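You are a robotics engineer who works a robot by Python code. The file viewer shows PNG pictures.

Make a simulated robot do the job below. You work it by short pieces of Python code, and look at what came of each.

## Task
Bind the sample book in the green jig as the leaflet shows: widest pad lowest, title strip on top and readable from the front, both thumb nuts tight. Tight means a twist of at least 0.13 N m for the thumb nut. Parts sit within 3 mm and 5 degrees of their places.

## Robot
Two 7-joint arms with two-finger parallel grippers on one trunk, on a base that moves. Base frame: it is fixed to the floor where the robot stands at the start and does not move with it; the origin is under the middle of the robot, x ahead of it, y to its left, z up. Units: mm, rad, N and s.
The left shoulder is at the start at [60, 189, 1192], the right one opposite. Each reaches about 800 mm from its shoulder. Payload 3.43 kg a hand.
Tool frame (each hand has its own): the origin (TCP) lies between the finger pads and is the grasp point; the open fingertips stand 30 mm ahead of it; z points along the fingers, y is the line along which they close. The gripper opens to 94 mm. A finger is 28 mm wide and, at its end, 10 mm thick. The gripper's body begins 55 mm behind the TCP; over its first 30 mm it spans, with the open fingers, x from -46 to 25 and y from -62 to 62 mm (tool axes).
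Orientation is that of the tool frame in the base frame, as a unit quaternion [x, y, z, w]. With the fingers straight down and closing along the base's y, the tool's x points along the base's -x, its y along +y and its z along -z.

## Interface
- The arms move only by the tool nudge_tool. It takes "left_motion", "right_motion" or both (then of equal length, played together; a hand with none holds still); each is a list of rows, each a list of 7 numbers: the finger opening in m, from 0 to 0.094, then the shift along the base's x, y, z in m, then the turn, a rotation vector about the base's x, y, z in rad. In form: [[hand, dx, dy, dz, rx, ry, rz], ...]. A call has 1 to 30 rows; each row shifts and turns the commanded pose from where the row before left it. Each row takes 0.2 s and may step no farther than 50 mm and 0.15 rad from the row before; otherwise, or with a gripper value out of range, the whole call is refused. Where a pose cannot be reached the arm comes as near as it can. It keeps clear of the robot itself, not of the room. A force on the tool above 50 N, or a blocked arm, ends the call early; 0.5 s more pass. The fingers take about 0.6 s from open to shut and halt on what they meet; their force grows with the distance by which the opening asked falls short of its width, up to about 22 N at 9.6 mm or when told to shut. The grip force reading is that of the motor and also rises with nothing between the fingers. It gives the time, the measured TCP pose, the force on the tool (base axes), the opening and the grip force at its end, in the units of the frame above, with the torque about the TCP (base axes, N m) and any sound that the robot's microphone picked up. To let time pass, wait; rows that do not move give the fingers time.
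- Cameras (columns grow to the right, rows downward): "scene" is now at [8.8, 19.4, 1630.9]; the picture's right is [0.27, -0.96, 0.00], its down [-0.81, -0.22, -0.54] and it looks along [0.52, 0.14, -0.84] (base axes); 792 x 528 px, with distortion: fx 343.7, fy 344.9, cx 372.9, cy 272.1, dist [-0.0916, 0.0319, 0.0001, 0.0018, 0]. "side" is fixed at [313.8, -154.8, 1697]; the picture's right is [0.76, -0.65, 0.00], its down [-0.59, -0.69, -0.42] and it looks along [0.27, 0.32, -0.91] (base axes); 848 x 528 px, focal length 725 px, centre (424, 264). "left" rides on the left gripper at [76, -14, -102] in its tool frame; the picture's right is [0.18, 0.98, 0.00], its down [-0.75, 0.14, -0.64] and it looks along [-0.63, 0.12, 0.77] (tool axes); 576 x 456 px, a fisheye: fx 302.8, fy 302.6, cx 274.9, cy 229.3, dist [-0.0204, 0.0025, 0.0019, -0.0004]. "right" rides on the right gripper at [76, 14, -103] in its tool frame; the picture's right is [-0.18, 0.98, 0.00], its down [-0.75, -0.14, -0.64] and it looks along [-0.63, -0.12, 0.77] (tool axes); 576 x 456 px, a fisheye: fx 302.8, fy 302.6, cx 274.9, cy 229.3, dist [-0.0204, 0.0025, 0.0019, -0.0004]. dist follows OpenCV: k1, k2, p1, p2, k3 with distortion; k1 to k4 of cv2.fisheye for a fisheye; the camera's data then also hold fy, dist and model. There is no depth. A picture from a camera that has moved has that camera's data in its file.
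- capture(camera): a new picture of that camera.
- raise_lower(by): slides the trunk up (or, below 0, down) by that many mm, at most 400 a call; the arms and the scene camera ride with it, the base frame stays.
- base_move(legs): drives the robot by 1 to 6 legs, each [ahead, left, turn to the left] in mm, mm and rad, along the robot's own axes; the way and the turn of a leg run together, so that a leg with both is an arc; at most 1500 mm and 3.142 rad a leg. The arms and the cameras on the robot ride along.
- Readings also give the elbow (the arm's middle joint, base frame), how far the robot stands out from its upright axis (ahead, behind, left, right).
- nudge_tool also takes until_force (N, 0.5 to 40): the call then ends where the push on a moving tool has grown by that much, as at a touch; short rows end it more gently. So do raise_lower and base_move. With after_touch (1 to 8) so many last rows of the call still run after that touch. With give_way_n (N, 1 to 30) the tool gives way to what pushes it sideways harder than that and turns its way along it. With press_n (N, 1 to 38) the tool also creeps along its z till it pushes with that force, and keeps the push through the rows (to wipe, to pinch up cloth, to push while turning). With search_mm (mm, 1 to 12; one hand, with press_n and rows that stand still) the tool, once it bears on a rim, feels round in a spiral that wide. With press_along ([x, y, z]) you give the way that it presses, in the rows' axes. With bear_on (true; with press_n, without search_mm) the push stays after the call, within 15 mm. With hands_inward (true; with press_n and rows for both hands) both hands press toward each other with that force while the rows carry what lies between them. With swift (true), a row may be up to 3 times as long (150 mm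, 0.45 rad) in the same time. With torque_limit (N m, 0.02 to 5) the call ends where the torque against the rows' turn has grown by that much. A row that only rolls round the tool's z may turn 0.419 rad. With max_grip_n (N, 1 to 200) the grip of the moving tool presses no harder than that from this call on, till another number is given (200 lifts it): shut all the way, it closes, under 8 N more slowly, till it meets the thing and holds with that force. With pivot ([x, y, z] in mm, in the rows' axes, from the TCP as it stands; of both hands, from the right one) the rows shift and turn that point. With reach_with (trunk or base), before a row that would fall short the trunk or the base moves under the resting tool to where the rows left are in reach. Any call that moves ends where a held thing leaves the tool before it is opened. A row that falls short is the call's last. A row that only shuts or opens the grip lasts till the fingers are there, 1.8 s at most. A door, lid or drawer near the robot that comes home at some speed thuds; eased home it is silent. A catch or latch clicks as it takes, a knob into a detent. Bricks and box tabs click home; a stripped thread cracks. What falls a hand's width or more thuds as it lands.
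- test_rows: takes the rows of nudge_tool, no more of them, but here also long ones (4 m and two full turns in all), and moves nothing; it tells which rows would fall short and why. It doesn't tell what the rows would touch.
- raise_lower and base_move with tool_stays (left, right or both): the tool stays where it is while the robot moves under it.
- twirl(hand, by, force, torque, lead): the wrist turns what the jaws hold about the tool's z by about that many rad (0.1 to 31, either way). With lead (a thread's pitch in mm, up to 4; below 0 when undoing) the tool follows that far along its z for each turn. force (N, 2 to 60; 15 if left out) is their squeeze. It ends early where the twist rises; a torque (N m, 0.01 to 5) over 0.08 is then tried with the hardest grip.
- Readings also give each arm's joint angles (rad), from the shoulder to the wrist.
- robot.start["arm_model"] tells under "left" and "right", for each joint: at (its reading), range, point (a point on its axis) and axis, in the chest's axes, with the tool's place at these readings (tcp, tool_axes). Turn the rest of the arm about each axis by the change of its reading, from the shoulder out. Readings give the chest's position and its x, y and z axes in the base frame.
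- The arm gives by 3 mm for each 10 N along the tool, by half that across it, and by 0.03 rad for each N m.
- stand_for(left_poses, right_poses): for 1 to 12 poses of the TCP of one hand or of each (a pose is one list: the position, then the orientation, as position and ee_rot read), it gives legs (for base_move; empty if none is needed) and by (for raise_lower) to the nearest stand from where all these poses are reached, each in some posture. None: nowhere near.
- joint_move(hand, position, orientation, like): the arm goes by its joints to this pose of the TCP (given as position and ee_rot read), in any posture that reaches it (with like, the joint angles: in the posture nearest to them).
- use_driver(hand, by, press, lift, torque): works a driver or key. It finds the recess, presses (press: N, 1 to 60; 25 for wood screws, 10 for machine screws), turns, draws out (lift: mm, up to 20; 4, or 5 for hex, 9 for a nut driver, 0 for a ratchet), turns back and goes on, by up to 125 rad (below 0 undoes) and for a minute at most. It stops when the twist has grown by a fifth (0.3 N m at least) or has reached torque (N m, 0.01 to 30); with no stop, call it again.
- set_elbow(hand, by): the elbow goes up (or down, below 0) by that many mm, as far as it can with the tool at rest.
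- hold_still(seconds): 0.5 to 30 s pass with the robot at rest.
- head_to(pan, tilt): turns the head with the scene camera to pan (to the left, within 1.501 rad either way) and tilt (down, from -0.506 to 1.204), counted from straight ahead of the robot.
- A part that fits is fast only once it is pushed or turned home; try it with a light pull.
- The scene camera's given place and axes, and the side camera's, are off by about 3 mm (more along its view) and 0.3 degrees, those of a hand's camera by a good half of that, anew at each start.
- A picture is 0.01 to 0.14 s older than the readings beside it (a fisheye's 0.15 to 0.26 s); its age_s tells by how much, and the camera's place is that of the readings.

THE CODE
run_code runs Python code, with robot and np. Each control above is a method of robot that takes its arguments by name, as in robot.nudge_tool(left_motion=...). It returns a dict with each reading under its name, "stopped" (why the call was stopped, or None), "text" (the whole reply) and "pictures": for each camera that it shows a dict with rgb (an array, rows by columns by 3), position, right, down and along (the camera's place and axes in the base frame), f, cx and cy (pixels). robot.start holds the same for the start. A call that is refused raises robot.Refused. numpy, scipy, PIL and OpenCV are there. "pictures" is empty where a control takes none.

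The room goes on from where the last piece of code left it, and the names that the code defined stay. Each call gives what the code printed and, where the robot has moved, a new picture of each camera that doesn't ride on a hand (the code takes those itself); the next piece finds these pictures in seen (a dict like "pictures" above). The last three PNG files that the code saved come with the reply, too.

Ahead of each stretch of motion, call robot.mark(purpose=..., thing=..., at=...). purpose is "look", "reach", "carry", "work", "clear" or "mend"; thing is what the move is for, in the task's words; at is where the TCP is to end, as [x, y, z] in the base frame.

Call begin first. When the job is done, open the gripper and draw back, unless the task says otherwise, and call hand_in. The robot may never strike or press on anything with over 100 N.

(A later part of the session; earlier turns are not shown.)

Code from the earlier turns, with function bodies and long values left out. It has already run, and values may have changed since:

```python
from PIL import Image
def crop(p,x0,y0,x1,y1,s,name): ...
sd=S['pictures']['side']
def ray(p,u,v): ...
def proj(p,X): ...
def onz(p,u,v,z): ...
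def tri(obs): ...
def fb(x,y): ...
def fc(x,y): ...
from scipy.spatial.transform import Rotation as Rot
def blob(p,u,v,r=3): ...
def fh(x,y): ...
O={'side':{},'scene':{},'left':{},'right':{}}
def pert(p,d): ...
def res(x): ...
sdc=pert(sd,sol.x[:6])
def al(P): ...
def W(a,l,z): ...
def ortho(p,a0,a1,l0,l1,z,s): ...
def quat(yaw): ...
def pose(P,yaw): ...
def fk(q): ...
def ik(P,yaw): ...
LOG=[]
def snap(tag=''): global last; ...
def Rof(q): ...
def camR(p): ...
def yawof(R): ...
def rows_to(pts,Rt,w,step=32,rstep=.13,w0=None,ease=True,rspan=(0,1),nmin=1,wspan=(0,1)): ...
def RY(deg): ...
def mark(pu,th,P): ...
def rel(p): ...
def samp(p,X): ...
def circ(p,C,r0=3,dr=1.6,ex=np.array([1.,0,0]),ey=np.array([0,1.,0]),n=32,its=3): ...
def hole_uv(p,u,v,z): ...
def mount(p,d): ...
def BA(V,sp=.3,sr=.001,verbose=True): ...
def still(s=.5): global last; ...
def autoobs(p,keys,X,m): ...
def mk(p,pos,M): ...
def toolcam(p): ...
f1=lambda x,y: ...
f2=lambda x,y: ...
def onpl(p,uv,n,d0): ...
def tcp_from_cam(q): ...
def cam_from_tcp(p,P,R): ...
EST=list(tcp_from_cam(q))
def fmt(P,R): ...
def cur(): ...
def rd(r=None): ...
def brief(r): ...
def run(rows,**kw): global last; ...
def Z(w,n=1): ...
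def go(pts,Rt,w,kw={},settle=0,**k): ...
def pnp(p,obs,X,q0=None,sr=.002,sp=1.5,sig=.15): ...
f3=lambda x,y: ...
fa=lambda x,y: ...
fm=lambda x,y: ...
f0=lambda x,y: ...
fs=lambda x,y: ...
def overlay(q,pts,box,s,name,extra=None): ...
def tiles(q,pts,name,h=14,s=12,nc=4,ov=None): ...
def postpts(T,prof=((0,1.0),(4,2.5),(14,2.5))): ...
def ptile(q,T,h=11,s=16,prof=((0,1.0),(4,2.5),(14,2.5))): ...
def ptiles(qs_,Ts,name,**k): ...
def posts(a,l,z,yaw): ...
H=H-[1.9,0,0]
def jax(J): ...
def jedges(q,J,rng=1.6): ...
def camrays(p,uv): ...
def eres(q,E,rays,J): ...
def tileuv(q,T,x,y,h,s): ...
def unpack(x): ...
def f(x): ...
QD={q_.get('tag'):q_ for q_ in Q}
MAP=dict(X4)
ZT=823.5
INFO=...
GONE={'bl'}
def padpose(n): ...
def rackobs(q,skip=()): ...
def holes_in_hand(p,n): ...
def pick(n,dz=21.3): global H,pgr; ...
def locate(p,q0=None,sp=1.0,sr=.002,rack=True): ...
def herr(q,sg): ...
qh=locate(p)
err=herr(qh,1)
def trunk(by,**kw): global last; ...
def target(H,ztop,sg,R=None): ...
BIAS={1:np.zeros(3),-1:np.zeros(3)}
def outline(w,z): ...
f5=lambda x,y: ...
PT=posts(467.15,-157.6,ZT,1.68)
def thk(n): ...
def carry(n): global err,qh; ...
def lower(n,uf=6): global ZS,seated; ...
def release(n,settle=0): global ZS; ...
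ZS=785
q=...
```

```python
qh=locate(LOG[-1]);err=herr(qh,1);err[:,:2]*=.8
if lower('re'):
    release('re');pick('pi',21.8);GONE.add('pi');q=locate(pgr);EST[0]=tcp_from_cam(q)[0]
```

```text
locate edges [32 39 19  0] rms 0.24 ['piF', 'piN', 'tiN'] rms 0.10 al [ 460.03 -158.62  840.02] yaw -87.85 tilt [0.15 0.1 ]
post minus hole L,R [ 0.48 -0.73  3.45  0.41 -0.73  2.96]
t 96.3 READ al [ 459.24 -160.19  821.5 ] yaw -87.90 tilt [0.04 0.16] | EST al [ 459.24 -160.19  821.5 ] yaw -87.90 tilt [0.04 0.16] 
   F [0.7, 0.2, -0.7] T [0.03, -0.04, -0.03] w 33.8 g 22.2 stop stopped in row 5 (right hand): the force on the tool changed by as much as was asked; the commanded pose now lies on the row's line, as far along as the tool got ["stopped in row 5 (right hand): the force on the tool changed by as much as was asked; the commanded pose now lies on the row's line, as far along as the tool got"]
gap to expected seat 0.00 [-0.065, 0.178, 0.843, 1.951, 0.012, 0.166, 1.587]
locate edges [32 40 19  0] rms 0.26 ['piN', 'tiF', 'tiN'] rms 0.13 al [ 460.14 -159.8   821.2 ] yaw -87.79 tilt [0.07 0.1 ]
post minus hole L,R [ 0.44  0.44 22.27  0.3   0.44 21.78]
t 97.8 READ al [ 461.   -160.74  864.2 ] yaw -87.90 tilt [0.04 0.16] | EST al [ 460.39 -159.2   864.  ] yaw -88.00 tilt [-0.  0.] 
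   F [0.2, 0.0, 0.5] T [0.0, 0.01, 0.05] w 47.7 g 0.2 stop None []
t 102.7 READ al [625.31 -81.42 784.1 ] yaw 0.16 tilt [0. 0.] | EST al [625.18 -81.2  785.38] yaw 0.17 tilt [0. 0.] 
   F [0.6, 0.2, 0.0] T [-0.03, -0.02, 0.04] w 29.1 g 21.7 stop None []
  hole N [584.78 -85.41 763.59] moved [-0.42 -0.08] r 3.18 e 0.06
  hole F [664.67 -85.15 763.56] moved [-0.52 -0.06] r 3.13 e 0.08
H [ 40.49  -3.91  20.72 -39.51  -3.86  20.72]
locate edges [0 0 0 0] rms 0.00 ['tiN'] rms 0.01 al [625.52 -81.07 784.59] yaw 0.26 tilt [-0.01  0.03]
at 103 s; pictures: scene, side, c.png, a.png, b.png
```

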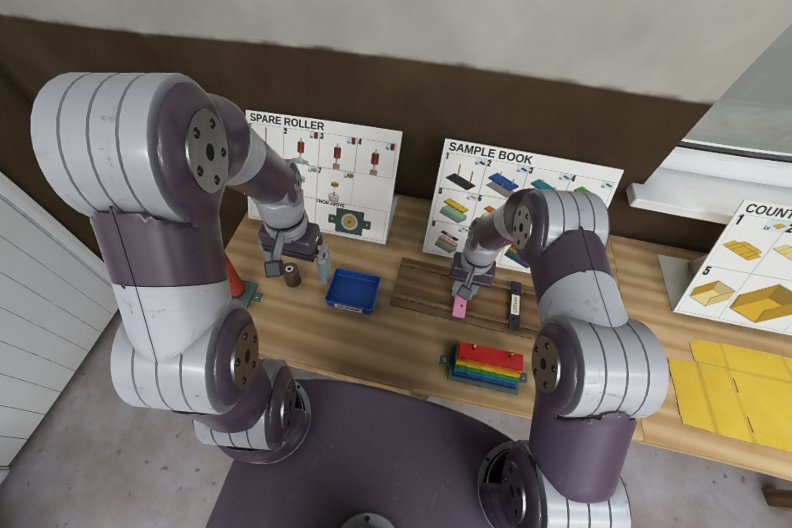

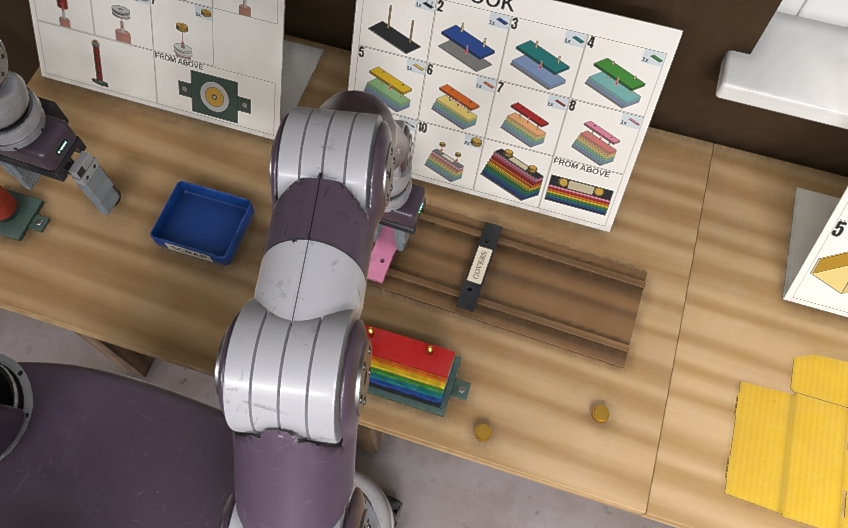

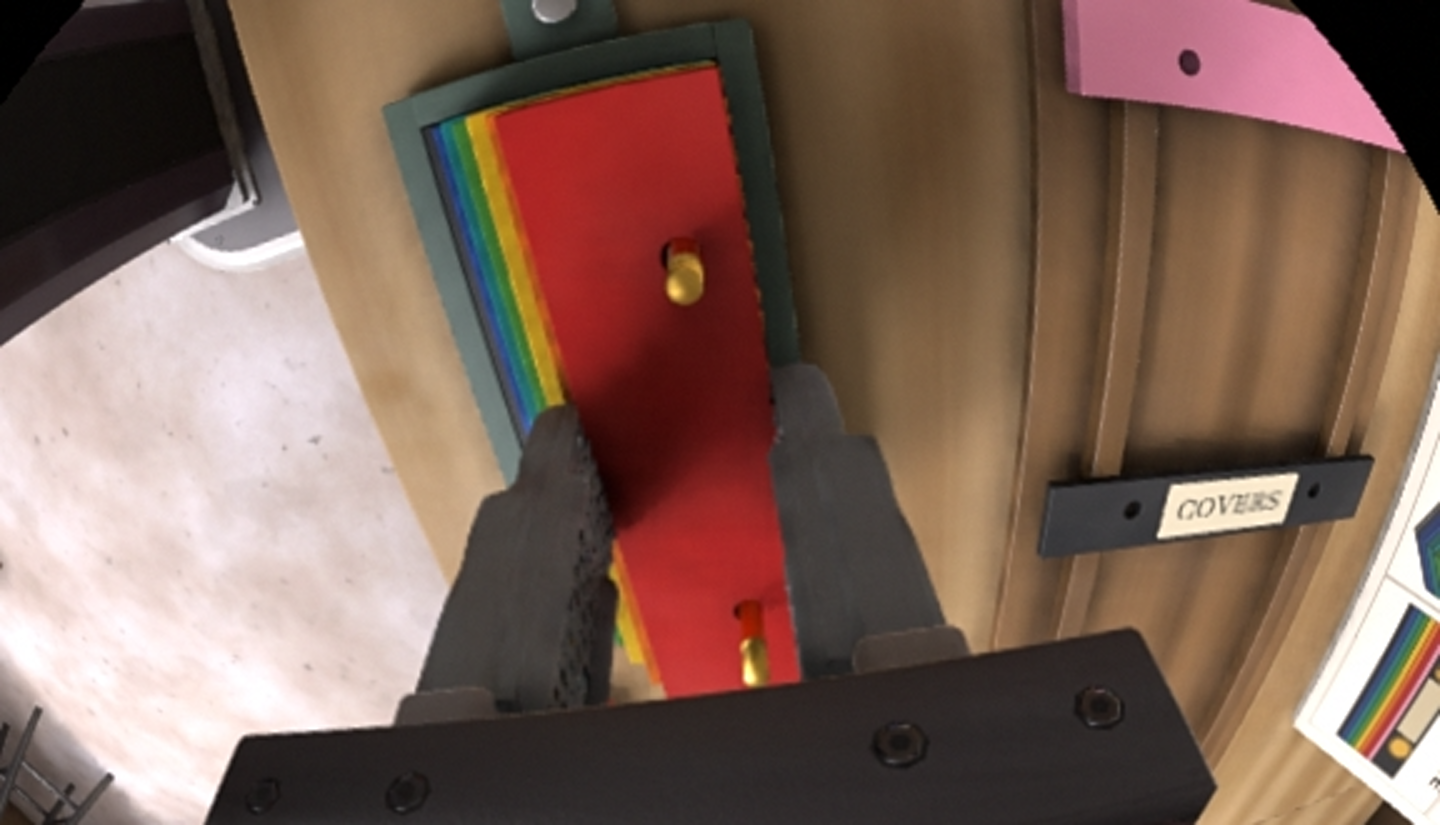

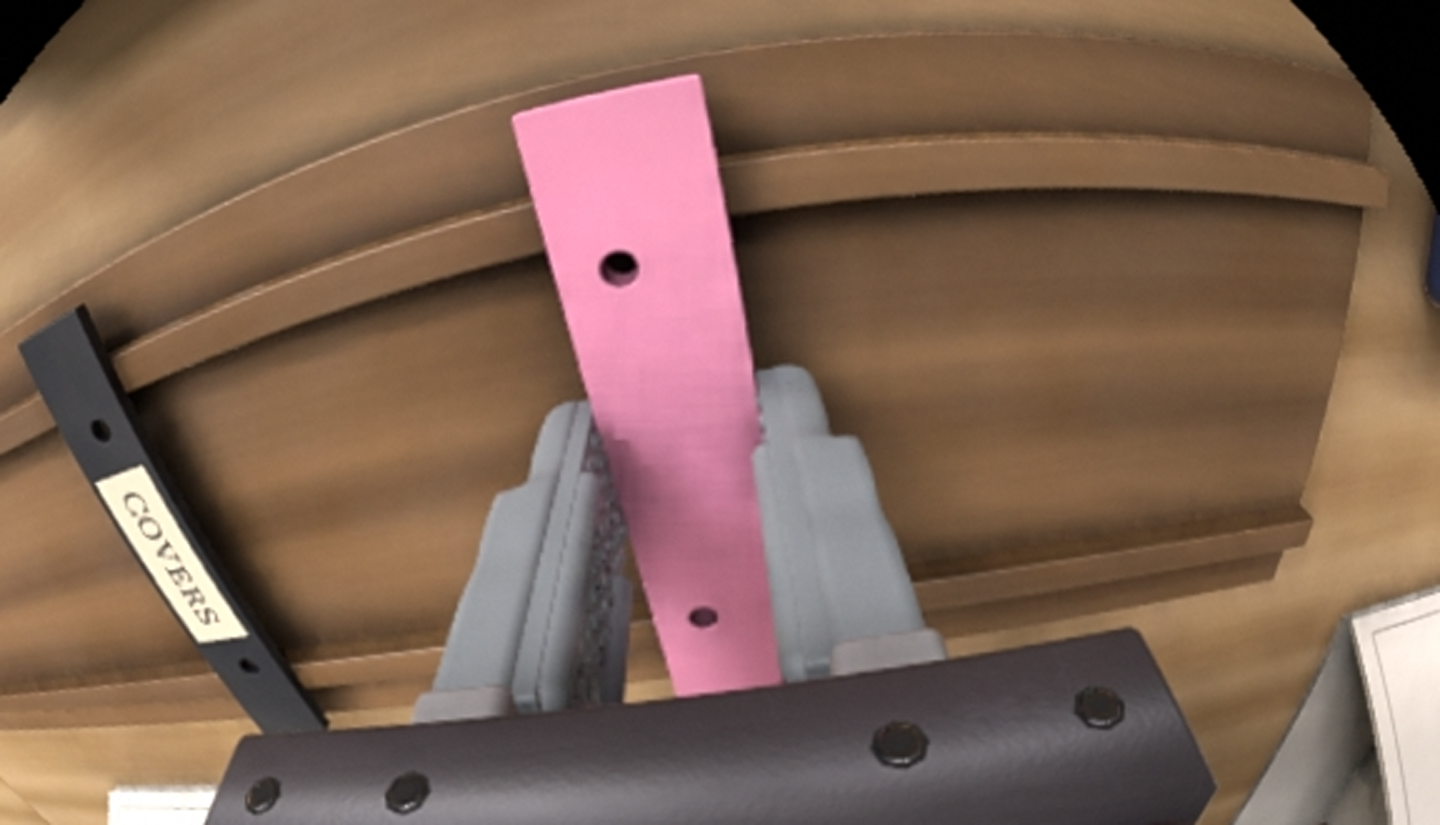

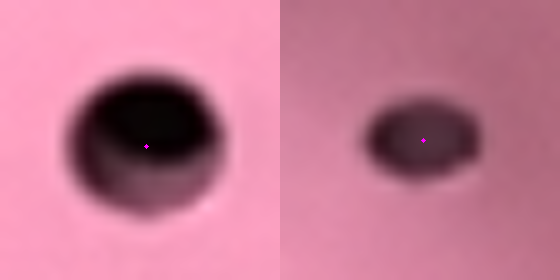

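```python
BIAS[-1]=W(-.3,-.5,0);BIAS[1]=W(.7,0,0)
carry('pi')
```

```text
t 107.4 READ al [ 462.18 -158.88  857.2 ] yaw 91.58 tilt [-0.06  0.1 ] | EST al [ 462.96 -157.73  857.22] yaw 91.65 tilt [-0. -0.] 
   F [0.5, 0.5, 0.1] T [-0.03, 0.01, -0.01] w 29.1 g 21.9 stop None []
locate edges [ 2 61  1 19] rms 0.16 ['tiF', 'tiN'] rms 0.14 al [ 463.56 -158.01  857.82] yaw 91.59 tilt [-0.03  0.18]
post minus hole L,R [ -0.33   0.72 -13.72  -0.25   0.72 -13.46]
at 107 s; pictures: scene, side, a.png, b.png
```

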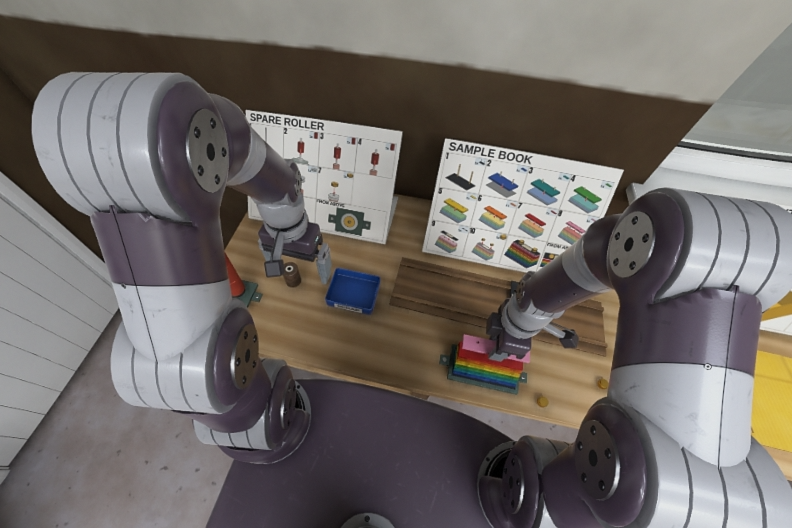

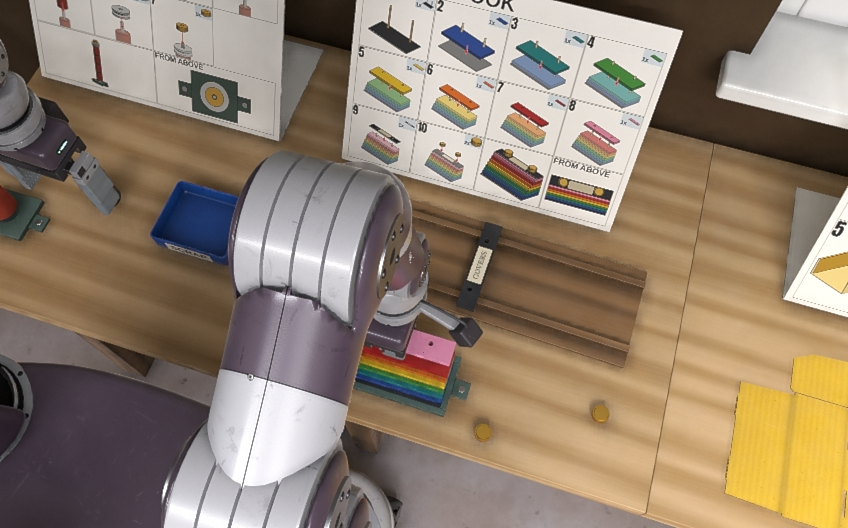

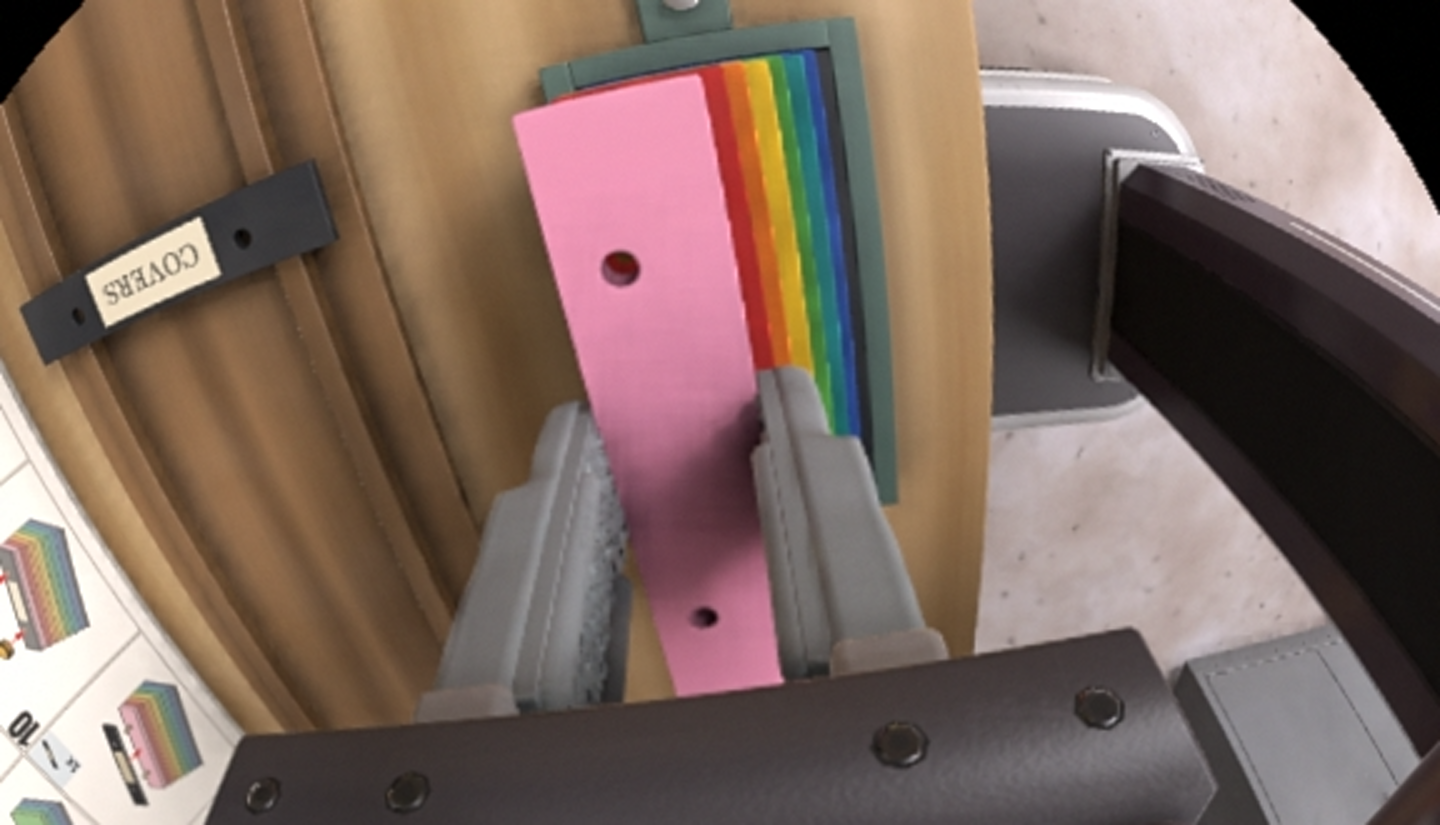

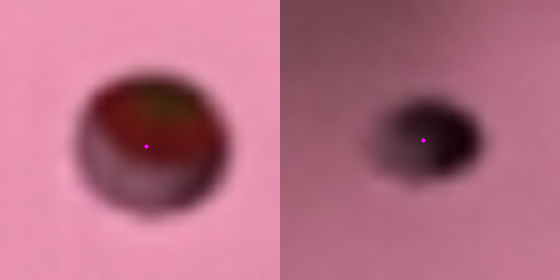

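```python
err[:,0]+=.27;err[:,1]*=.7
INFO['ti']=(25.5,1,'title strip')
if lower('pi'):
    release('pi');pick('ti',22.3);GONE.add('ti');EST[0]=(EST[0]+rd()[0])/2
```

```text
t 109.7 READ al [ 462.67 -158.01  828.9 ] yaw 91.58 tilt [-0.06  0.1 ] | EST al [ 462.67 -158.01  828.9 ] yaw 91.58 tilt [-0.06  0.1 ] 
   F [0.3, -1.0, -0.8] T [-0.01, -0.03, 0.01] w 29.1 g 21.9 stop stopped in row 7 (right hand): the force on the tool changed by as much as was asked; the commanded pose now lies on the row's line, as far along as the tool got ["stopped in row 7 (right hand): the force on the tool changed by as much as was asked; the commanded pose now lies on the row's line, as far along as the tool got"]
gap to expected seat -0.82 [-0.072, 0.166, 0.82, 1.96, 0.003, 0.194, -1.531]
locate edges [ 2 61  1 16] rms 0.15 ['tiF', 'tiN'] rms 0.24 al [ 463.81 -157.56  829.62] yaw 91.57 tilt [-0.01  0.23]
post minus hole L,R [-0.61  0.26 14.45 -0.5   0.26 14.76]
t 111.2 READ al [ 464.27 -157.43  863.8 ] yaw 91.58 tilt [-0.06  0.1 ] | EST al [ 463.54 -157.5   864.  ] yaw 91.70 tilt [-0. -0.] 
   F [-0.2, -0.2, -0.2] T [-0.02, -0.02, 0.03] w 43.0 g 0.0 stop None []
t 115.9 READ al [ 626.52 -216.76  782.6 ] yaw 0.38 tilt [-0.16  0.28] | EST al [ 626.69 -216.72  782.  ] yaw 0.23 tilt [0. 0.] 
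   F [-0.5, 0.2, -1.1] T [-0.01, -0.02, 0.02] w 25.0 g 21.9 stop None []
  hole N [ 586.85 -214.58  759.72] moved [0.15 0.54] r 3.25 e 0.09
  hole F [ 666.85 -214.47  759.69] moved [0.17 0.34] r 3.11 e 0.15
H [ 39.58   2.32  23.04 -40.42   1.91  22.81]
at 116 s; pictures: scene, side, c.png, a.png, b.png
```

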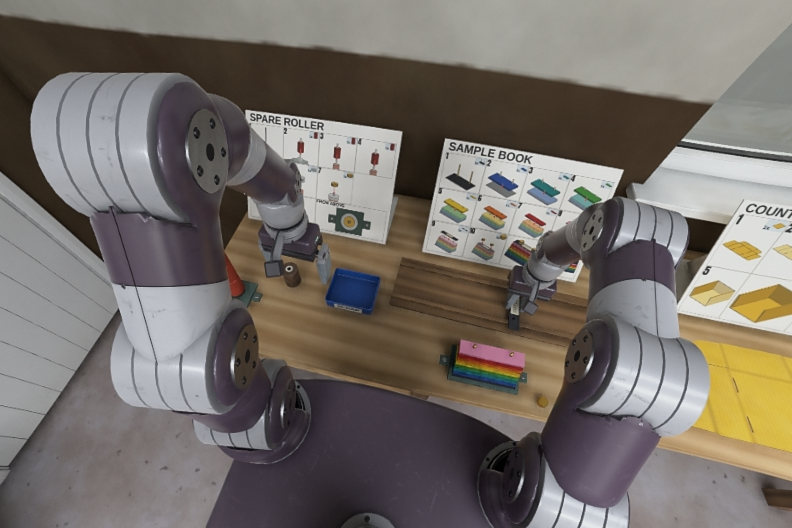

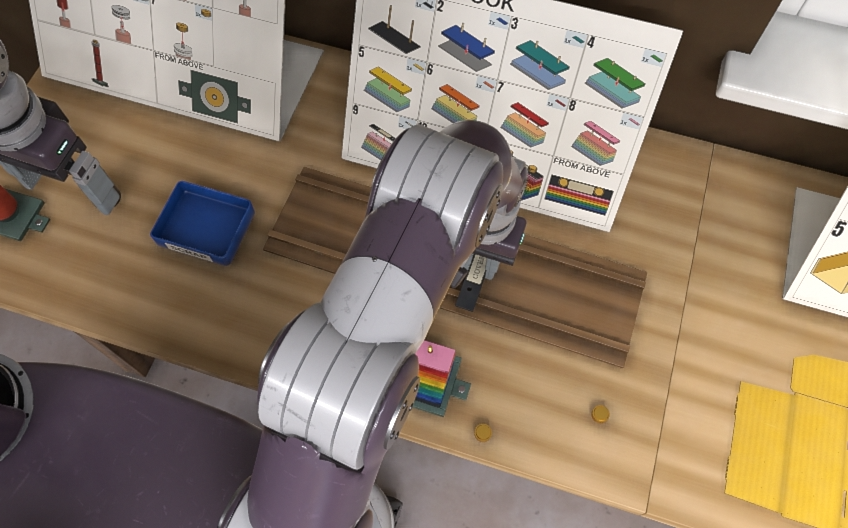

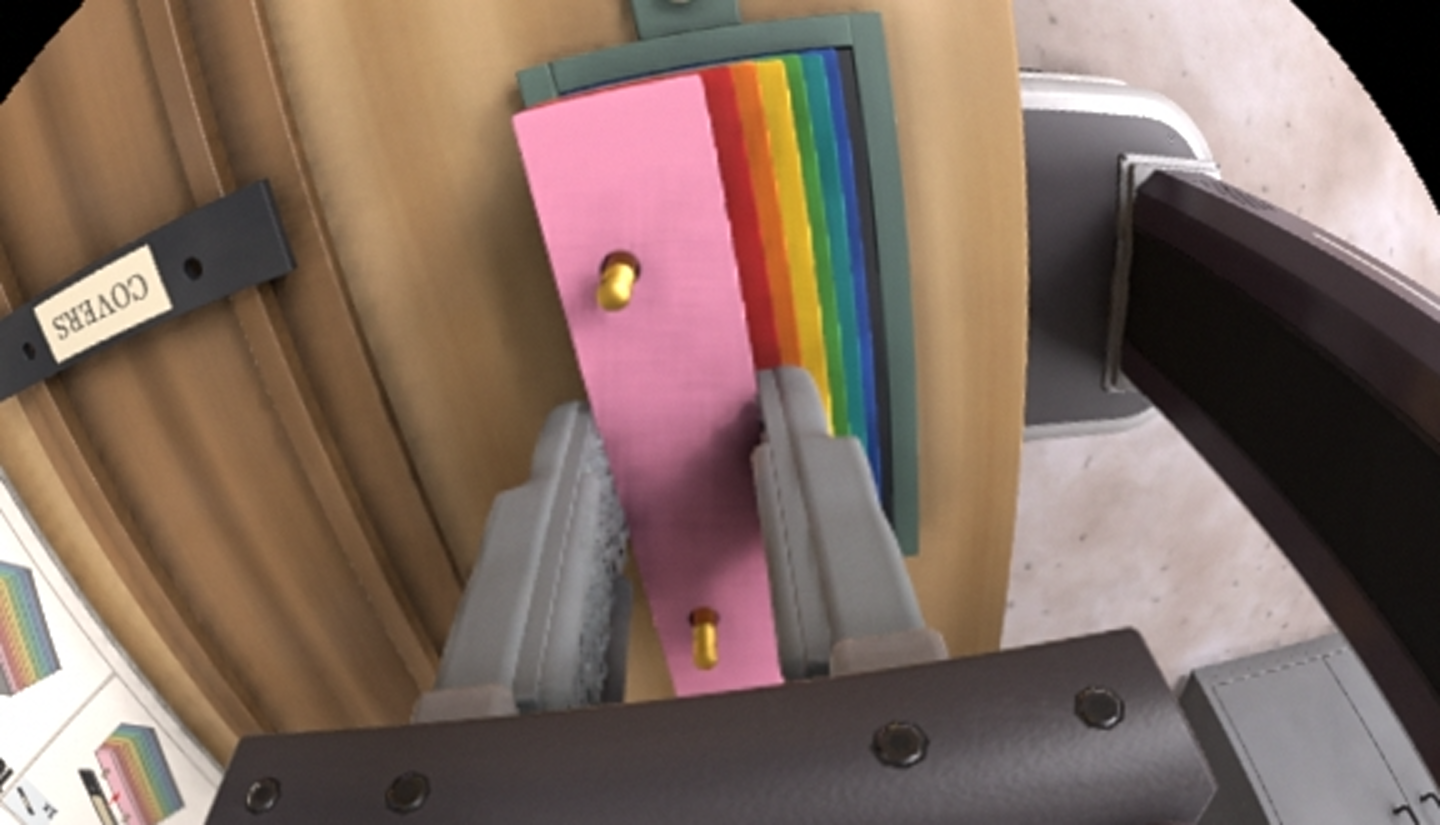

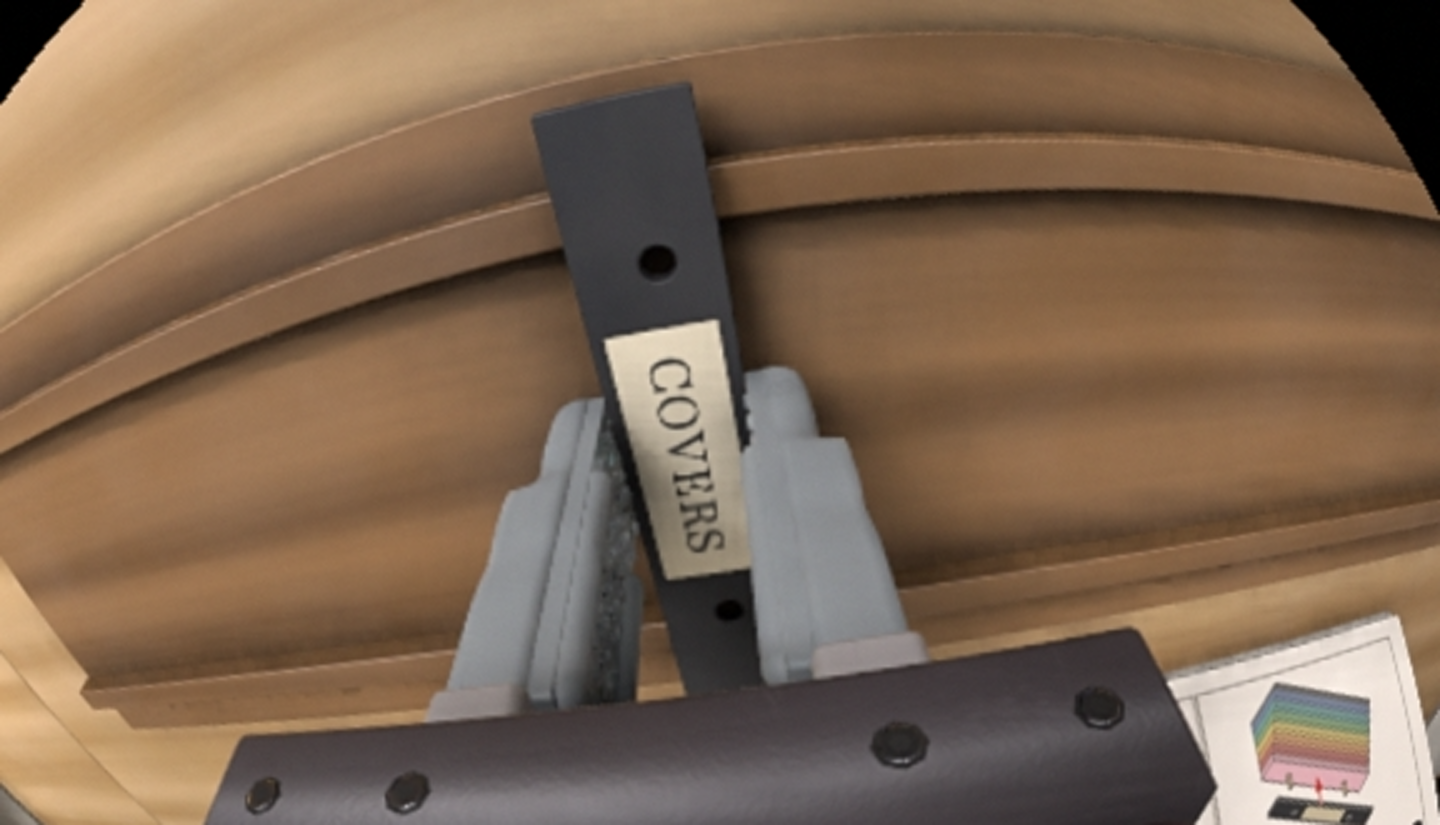

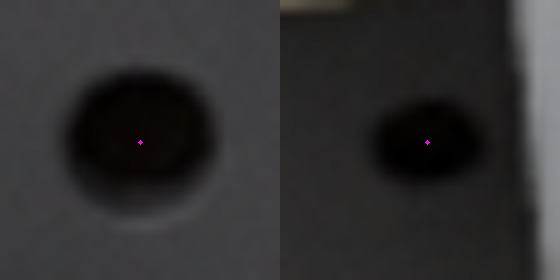

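```python
H[0,0]-=.15
BIAS[1]=W(.4,0,0)
carry('ti')
```

```text
t 120.4 READ al [ 465.93 -156.54  856.1 ] yaw -87.90 tilt [0.04 0.16] | EST al [ 465.42 -157.18  855.42] yaw -88.02 tilt [-0.  0.] 
   F [-0.4, 0.5, 0.1] T [-0.03, -0.02, 0.02] w 25.0 g 22.0 stop None []
locate edges [34 47 19  0] rms 0.24 [] rms 0.00 al [ 465.35 -157.05  855.92] yaw -87.93 tilt [-0.04  0.18]
post minus hole L,R [-0.25 -0.13 -9.51 -0.37 -0.28 -9.49]
at 120 s; pictures: scene, side, a.png, b.png
```

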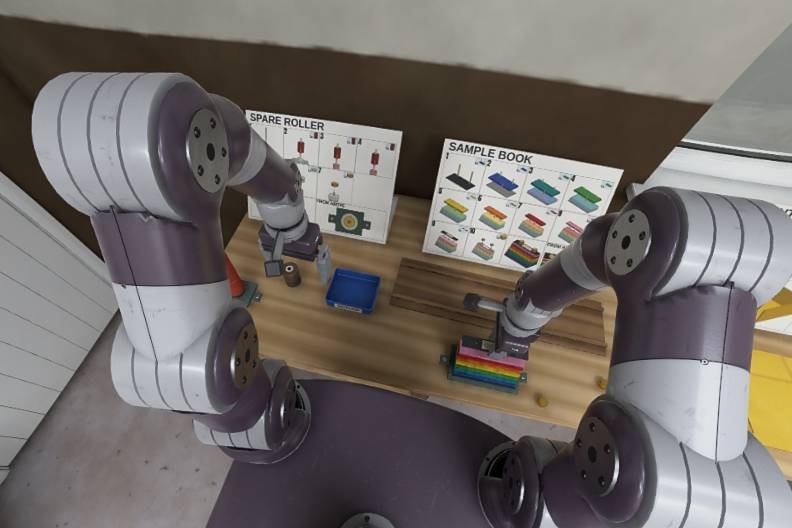

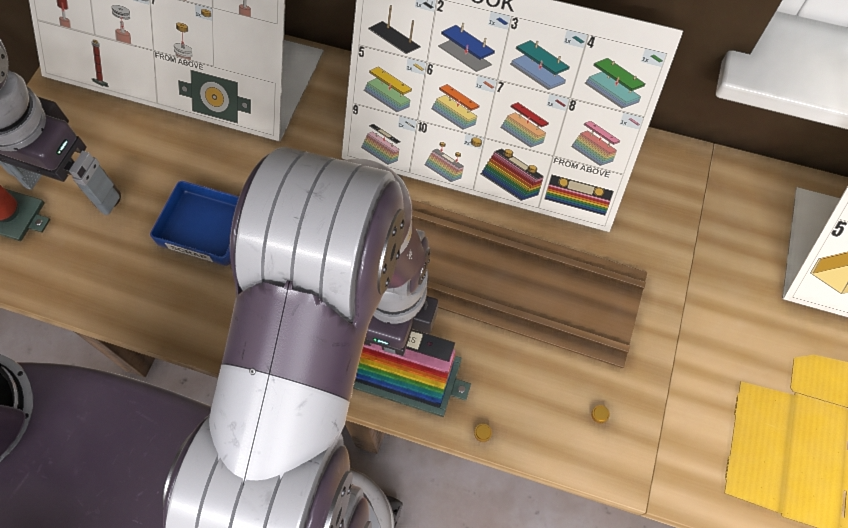

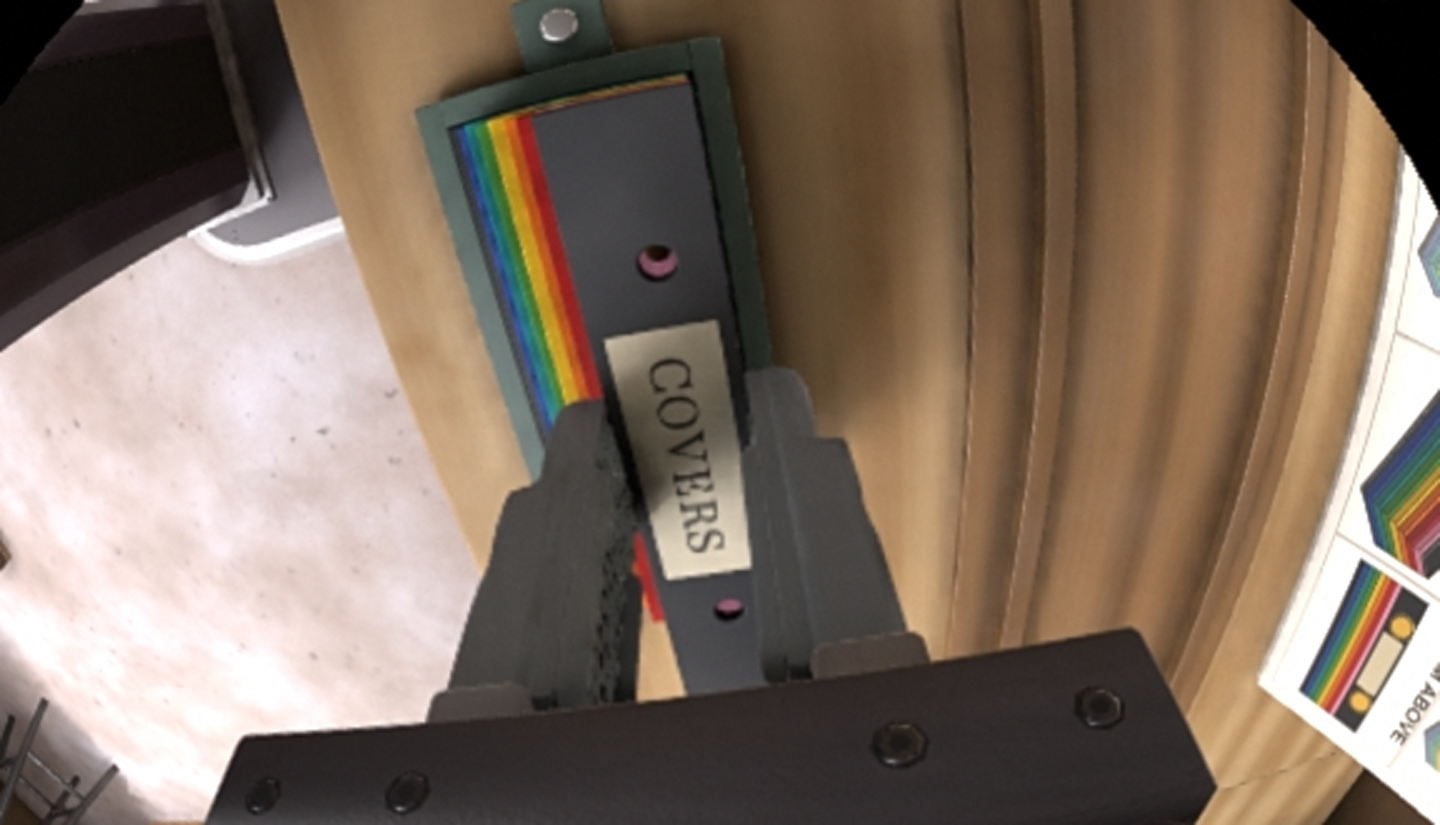

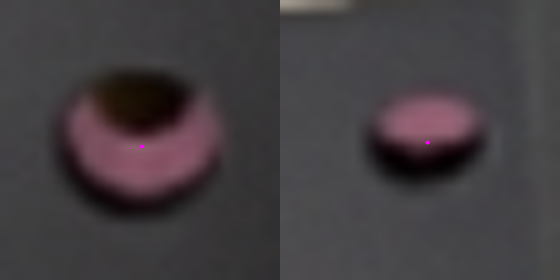

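```python
err[:,:2]*=.6
if lower('ti',4):
    release('ti',2);p=snap('clearti');qct=locate(p);crop(p,0,0,576,330,2.5,'a.png')
    ptiles([qct],PT,'b.png',h=18,s=12,prof=((0,.5),(1,2),(2.5,2.5),(10,2.5)))
```

```text
t 122.2 READ al [ 464.16 -157.83  837.2 ] yaw -87.90 tilt [0.04 0.16] | EST al [ 464.16 -157.83  837.2 ] yaw -87.90 tilt [0.04 0.16] 
   F [0.7, -0.5, 0.5] T [0.0, -0.01, -0.01] w 25.0 g 22.2 stop stopped in row 5 (right hand): the force on the tool changed by as much as was asked; the commanded pose now lies on the row's line, as far along as the tool got ["stopped in row 5 (right hand): the force on the tool changed by as much as was asked; the commanded pose now lies on the row's line, as far along as the tool got"]
gap to expected seat -0.30 [-0.072, 0.154, 0.798, 1.972, 0.014, 0.218, 1.592]
locate edges [34 44 19  0] rms 0.23 [] rms 0.00 al [ 464.55 -157.47  836.89] yaw -87.90 tilt [-0.01  0.2 ]
post minus hole L,R [0.56 0.28 9.51 0.4  0.13 9.56]
t 123.6 READ al [ 466.31 -158.71  863.3 ] yaw -87.90 tilt [-0.02  0.26] | EST al [ 465.16 -157.18  864.  ] yaw -88.08 tilt [-0.  0.] 
   F [0.6, 0.1, -0.3] T [0.0, 0.02, 0.01] w 39.0 g 0.0 stop None []
locate edges [40 40 19  4] rms 0.25 [] rms 0.00 al [ 464.9  -157.58  863.99] yaw -87.90 tilt [-0.09  0.18]
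at 124 s; pictures: scene, side, c.png, a.png, b.png
```

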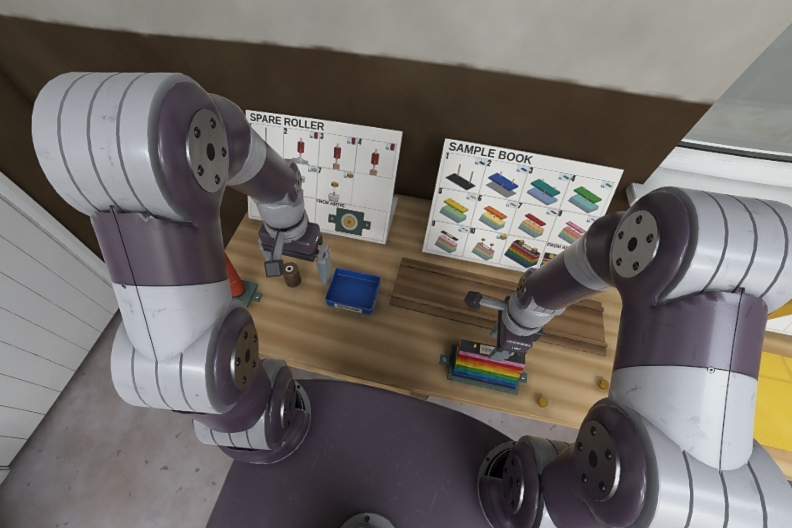

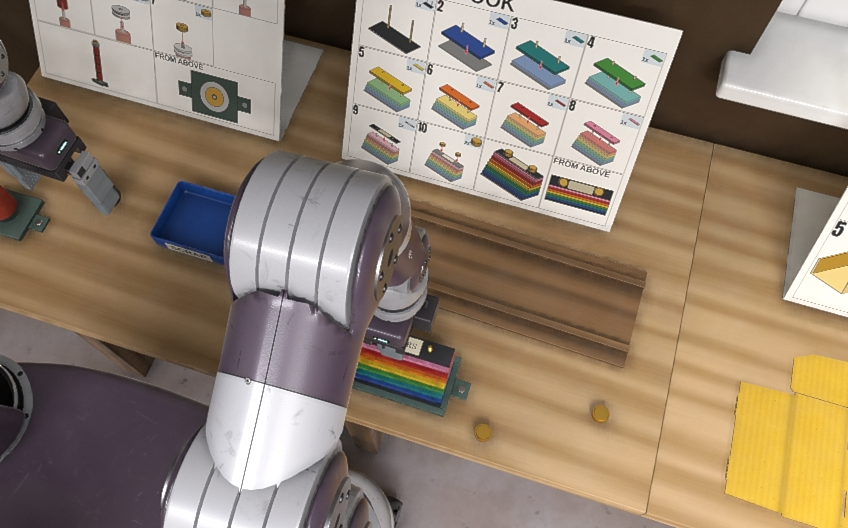

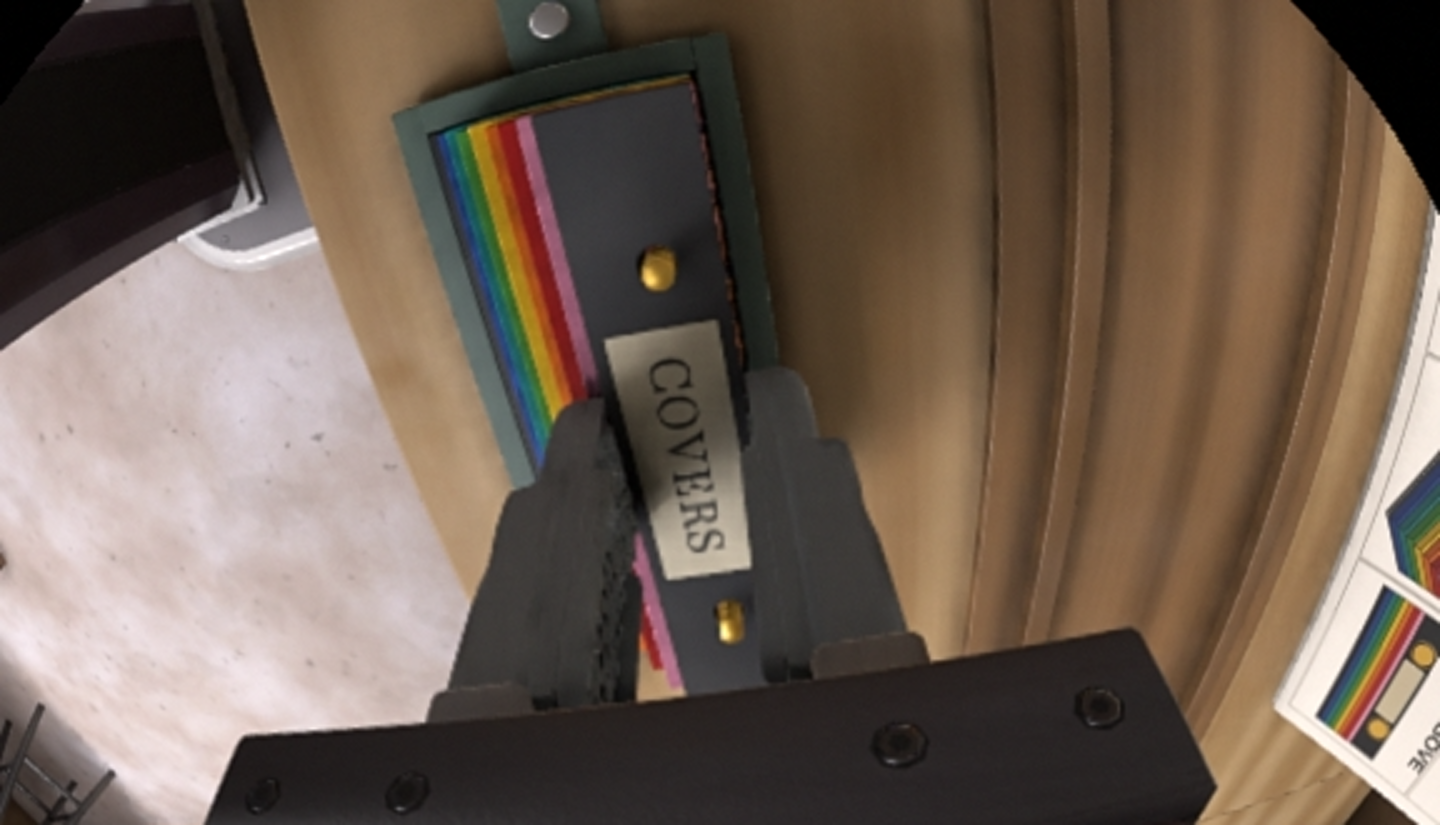

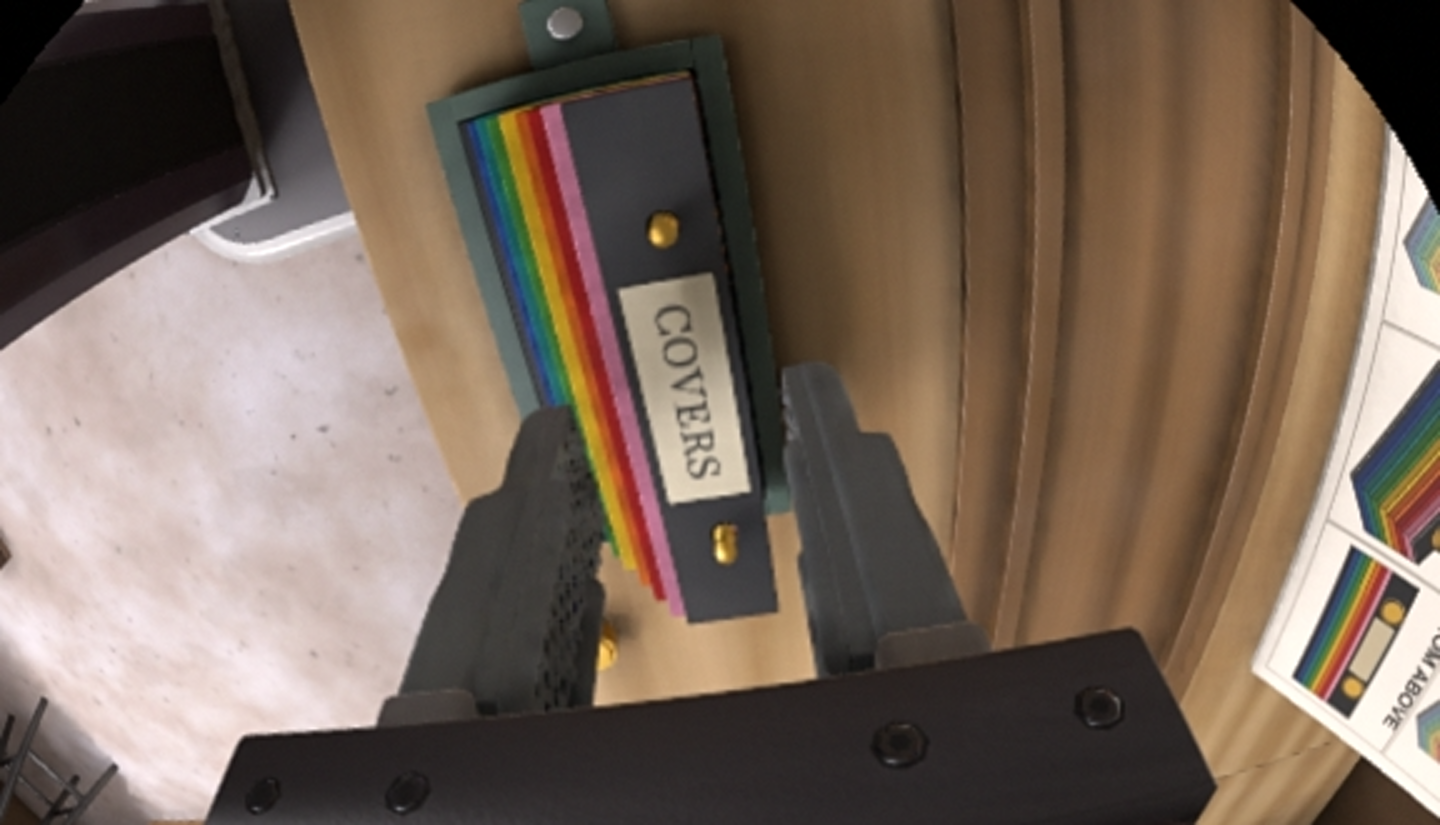

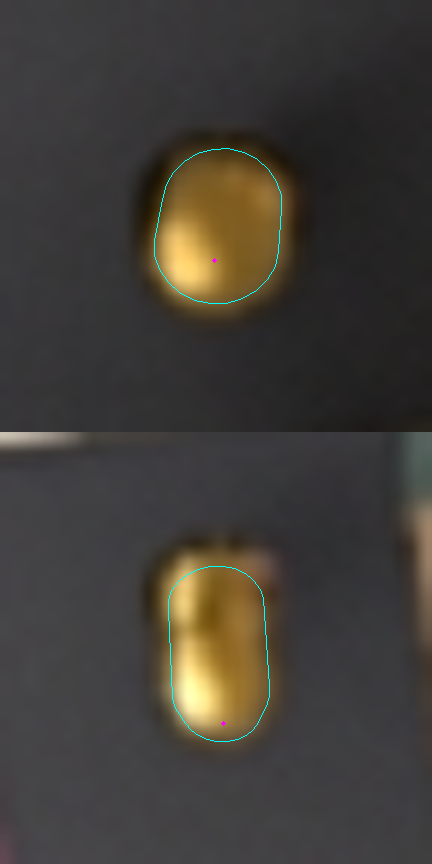

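```python
qs=pnp(sd,{k:v for k,v in O['side'].items() if k in MAP},MAP,q0=sdc,sp=3,sr=.004,sig=.2)
fn=lambda x,y:(230+(x+.5)/16-.5,238+(y+.5)/16-.5);fsn=lambda x,y:(460+(x+.5)/8-.5,390+(y+.5)/8-.5)
N1,e=tri([(QD['blue_clear'],*fn(345,422)),(QD['afterbase'],*fh(240,186)),(QD['mid'],*fh(160,53)),(QD[None],*fh(759,443)),(qs,*fsn(190,335))]);print(al(N1),e)
N2,e=tri([(QD['afterbase'],*fh(130,363)),(QD['mid'],*fh(28,311)),(QD[None],*fh(667,625)),(qs,*fsn(1130,180))]);print(al(N2),e)
def ntile(q,T,h=20,s=8,prof=((0,9),(2,9),(2,11),(14,11))): return ptile(q,T,h,s,prof)
Image.fromarray(np.vstack([np.hstack([ntile(q_,N1) for q_ in(QD['blue_clear'],QD['afterbase'],QD['mid'],qs)]),np.hstack([ntile(q_,N2) for q_ in(QD[None],QD['afterbase'],QD['mid'],qs)])])).save('a.png')
print(al(tri([(QD[None],*fh(490,595)),(qs,650,513)])[0]),al(tri([(QD['afterbase'],*fh(897,549)),(qs,342,158),(QD['overblue3'],*fh(1222,565))])[0]))
```

```text
pnp n 16 rms 0.13 al [ 252.11 -267.75 1587.02] yaw -136.84 tilt [48.77 17.46]
[ 404.36 -293.81  753.48] [1.67, 0.23, 0.9, 1.71, 0.64]
[ 479.17 -431.34  753.4 ] [1.06, 0.28, 0.49, 1.46]
[ 383.94 -522.87  735.17] [734.4   40.5  746.22]
at 124 s; pictures: a.png
```

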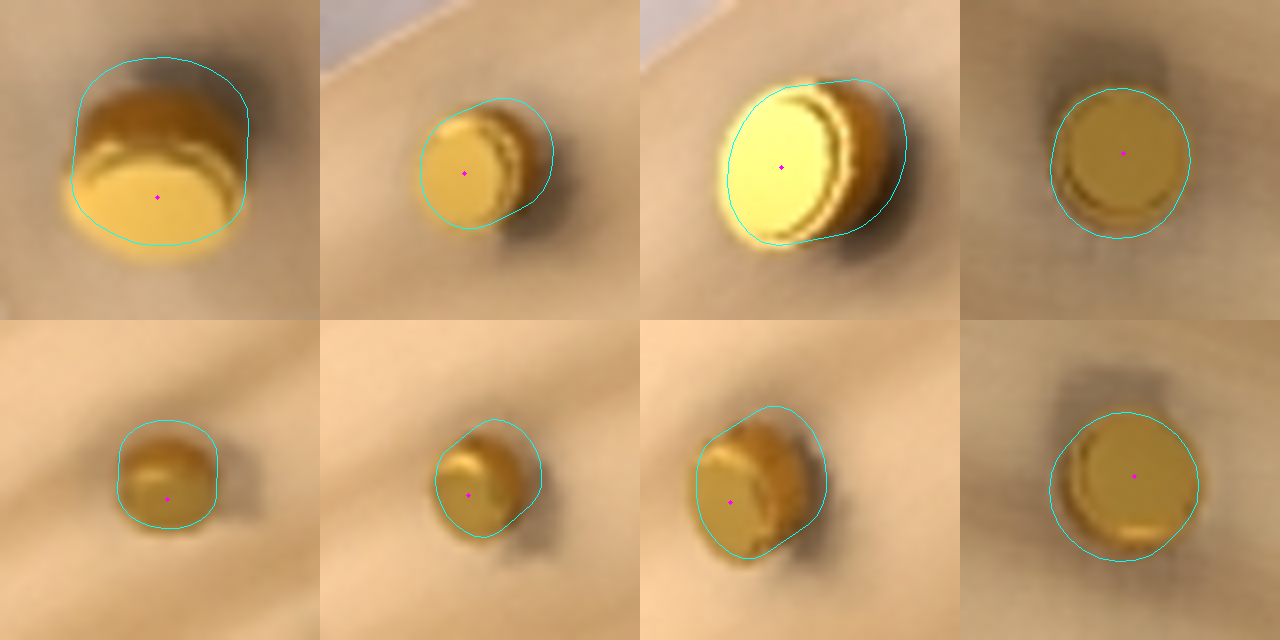

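```python
EST[0]=tcp_from_cam(qct)[0]
N1=W(404.3,-293.5,755.5);N2=W(478.8,-431,755.5)
mark('reach','thumb nut',N1+[0,0,18])
P=EST[0].copy();T=N1+[0,0,44]
go([np.r_[(P+.85*(T-P))[:2],860],T],RY(0),38,step=30,rstep=.145,rspan=(0,.9),settle=2)
p=snap('overnut1');q=locate(p,rack=False);qn=q
crop(p,0,0,576,330,2.5,'a.png')
NP=((0,9),(2,9),(2,11),(12,11))
Image.fromarray(np.hstack([ptile(q,N1,40,8,NP),ptile(QD['blue_clear'],N1,20,16,NP)])).save('b.png')
```

```text
t 127.5 READ al [ 404.92 -293.51  798.7 ] yaw 0.02 tilt [0. 0.] | EST al [ 404.3 -293.5  799.5] yaw 0.00 tilt [0. 0.] 
   F [-0.4, 0.5, -0.5] T [-0.02, 0.05, 0.01] w 39.0 g 0.1 stop None []
locate edges [0 0 2 0] rms 0.09 [] rms 0.00 al [ 404.79 -293.    799.75] yaw 0.04 tilt [-0.    0.03]
at 128 s; pictures: scene, side, a.png, b.png
```

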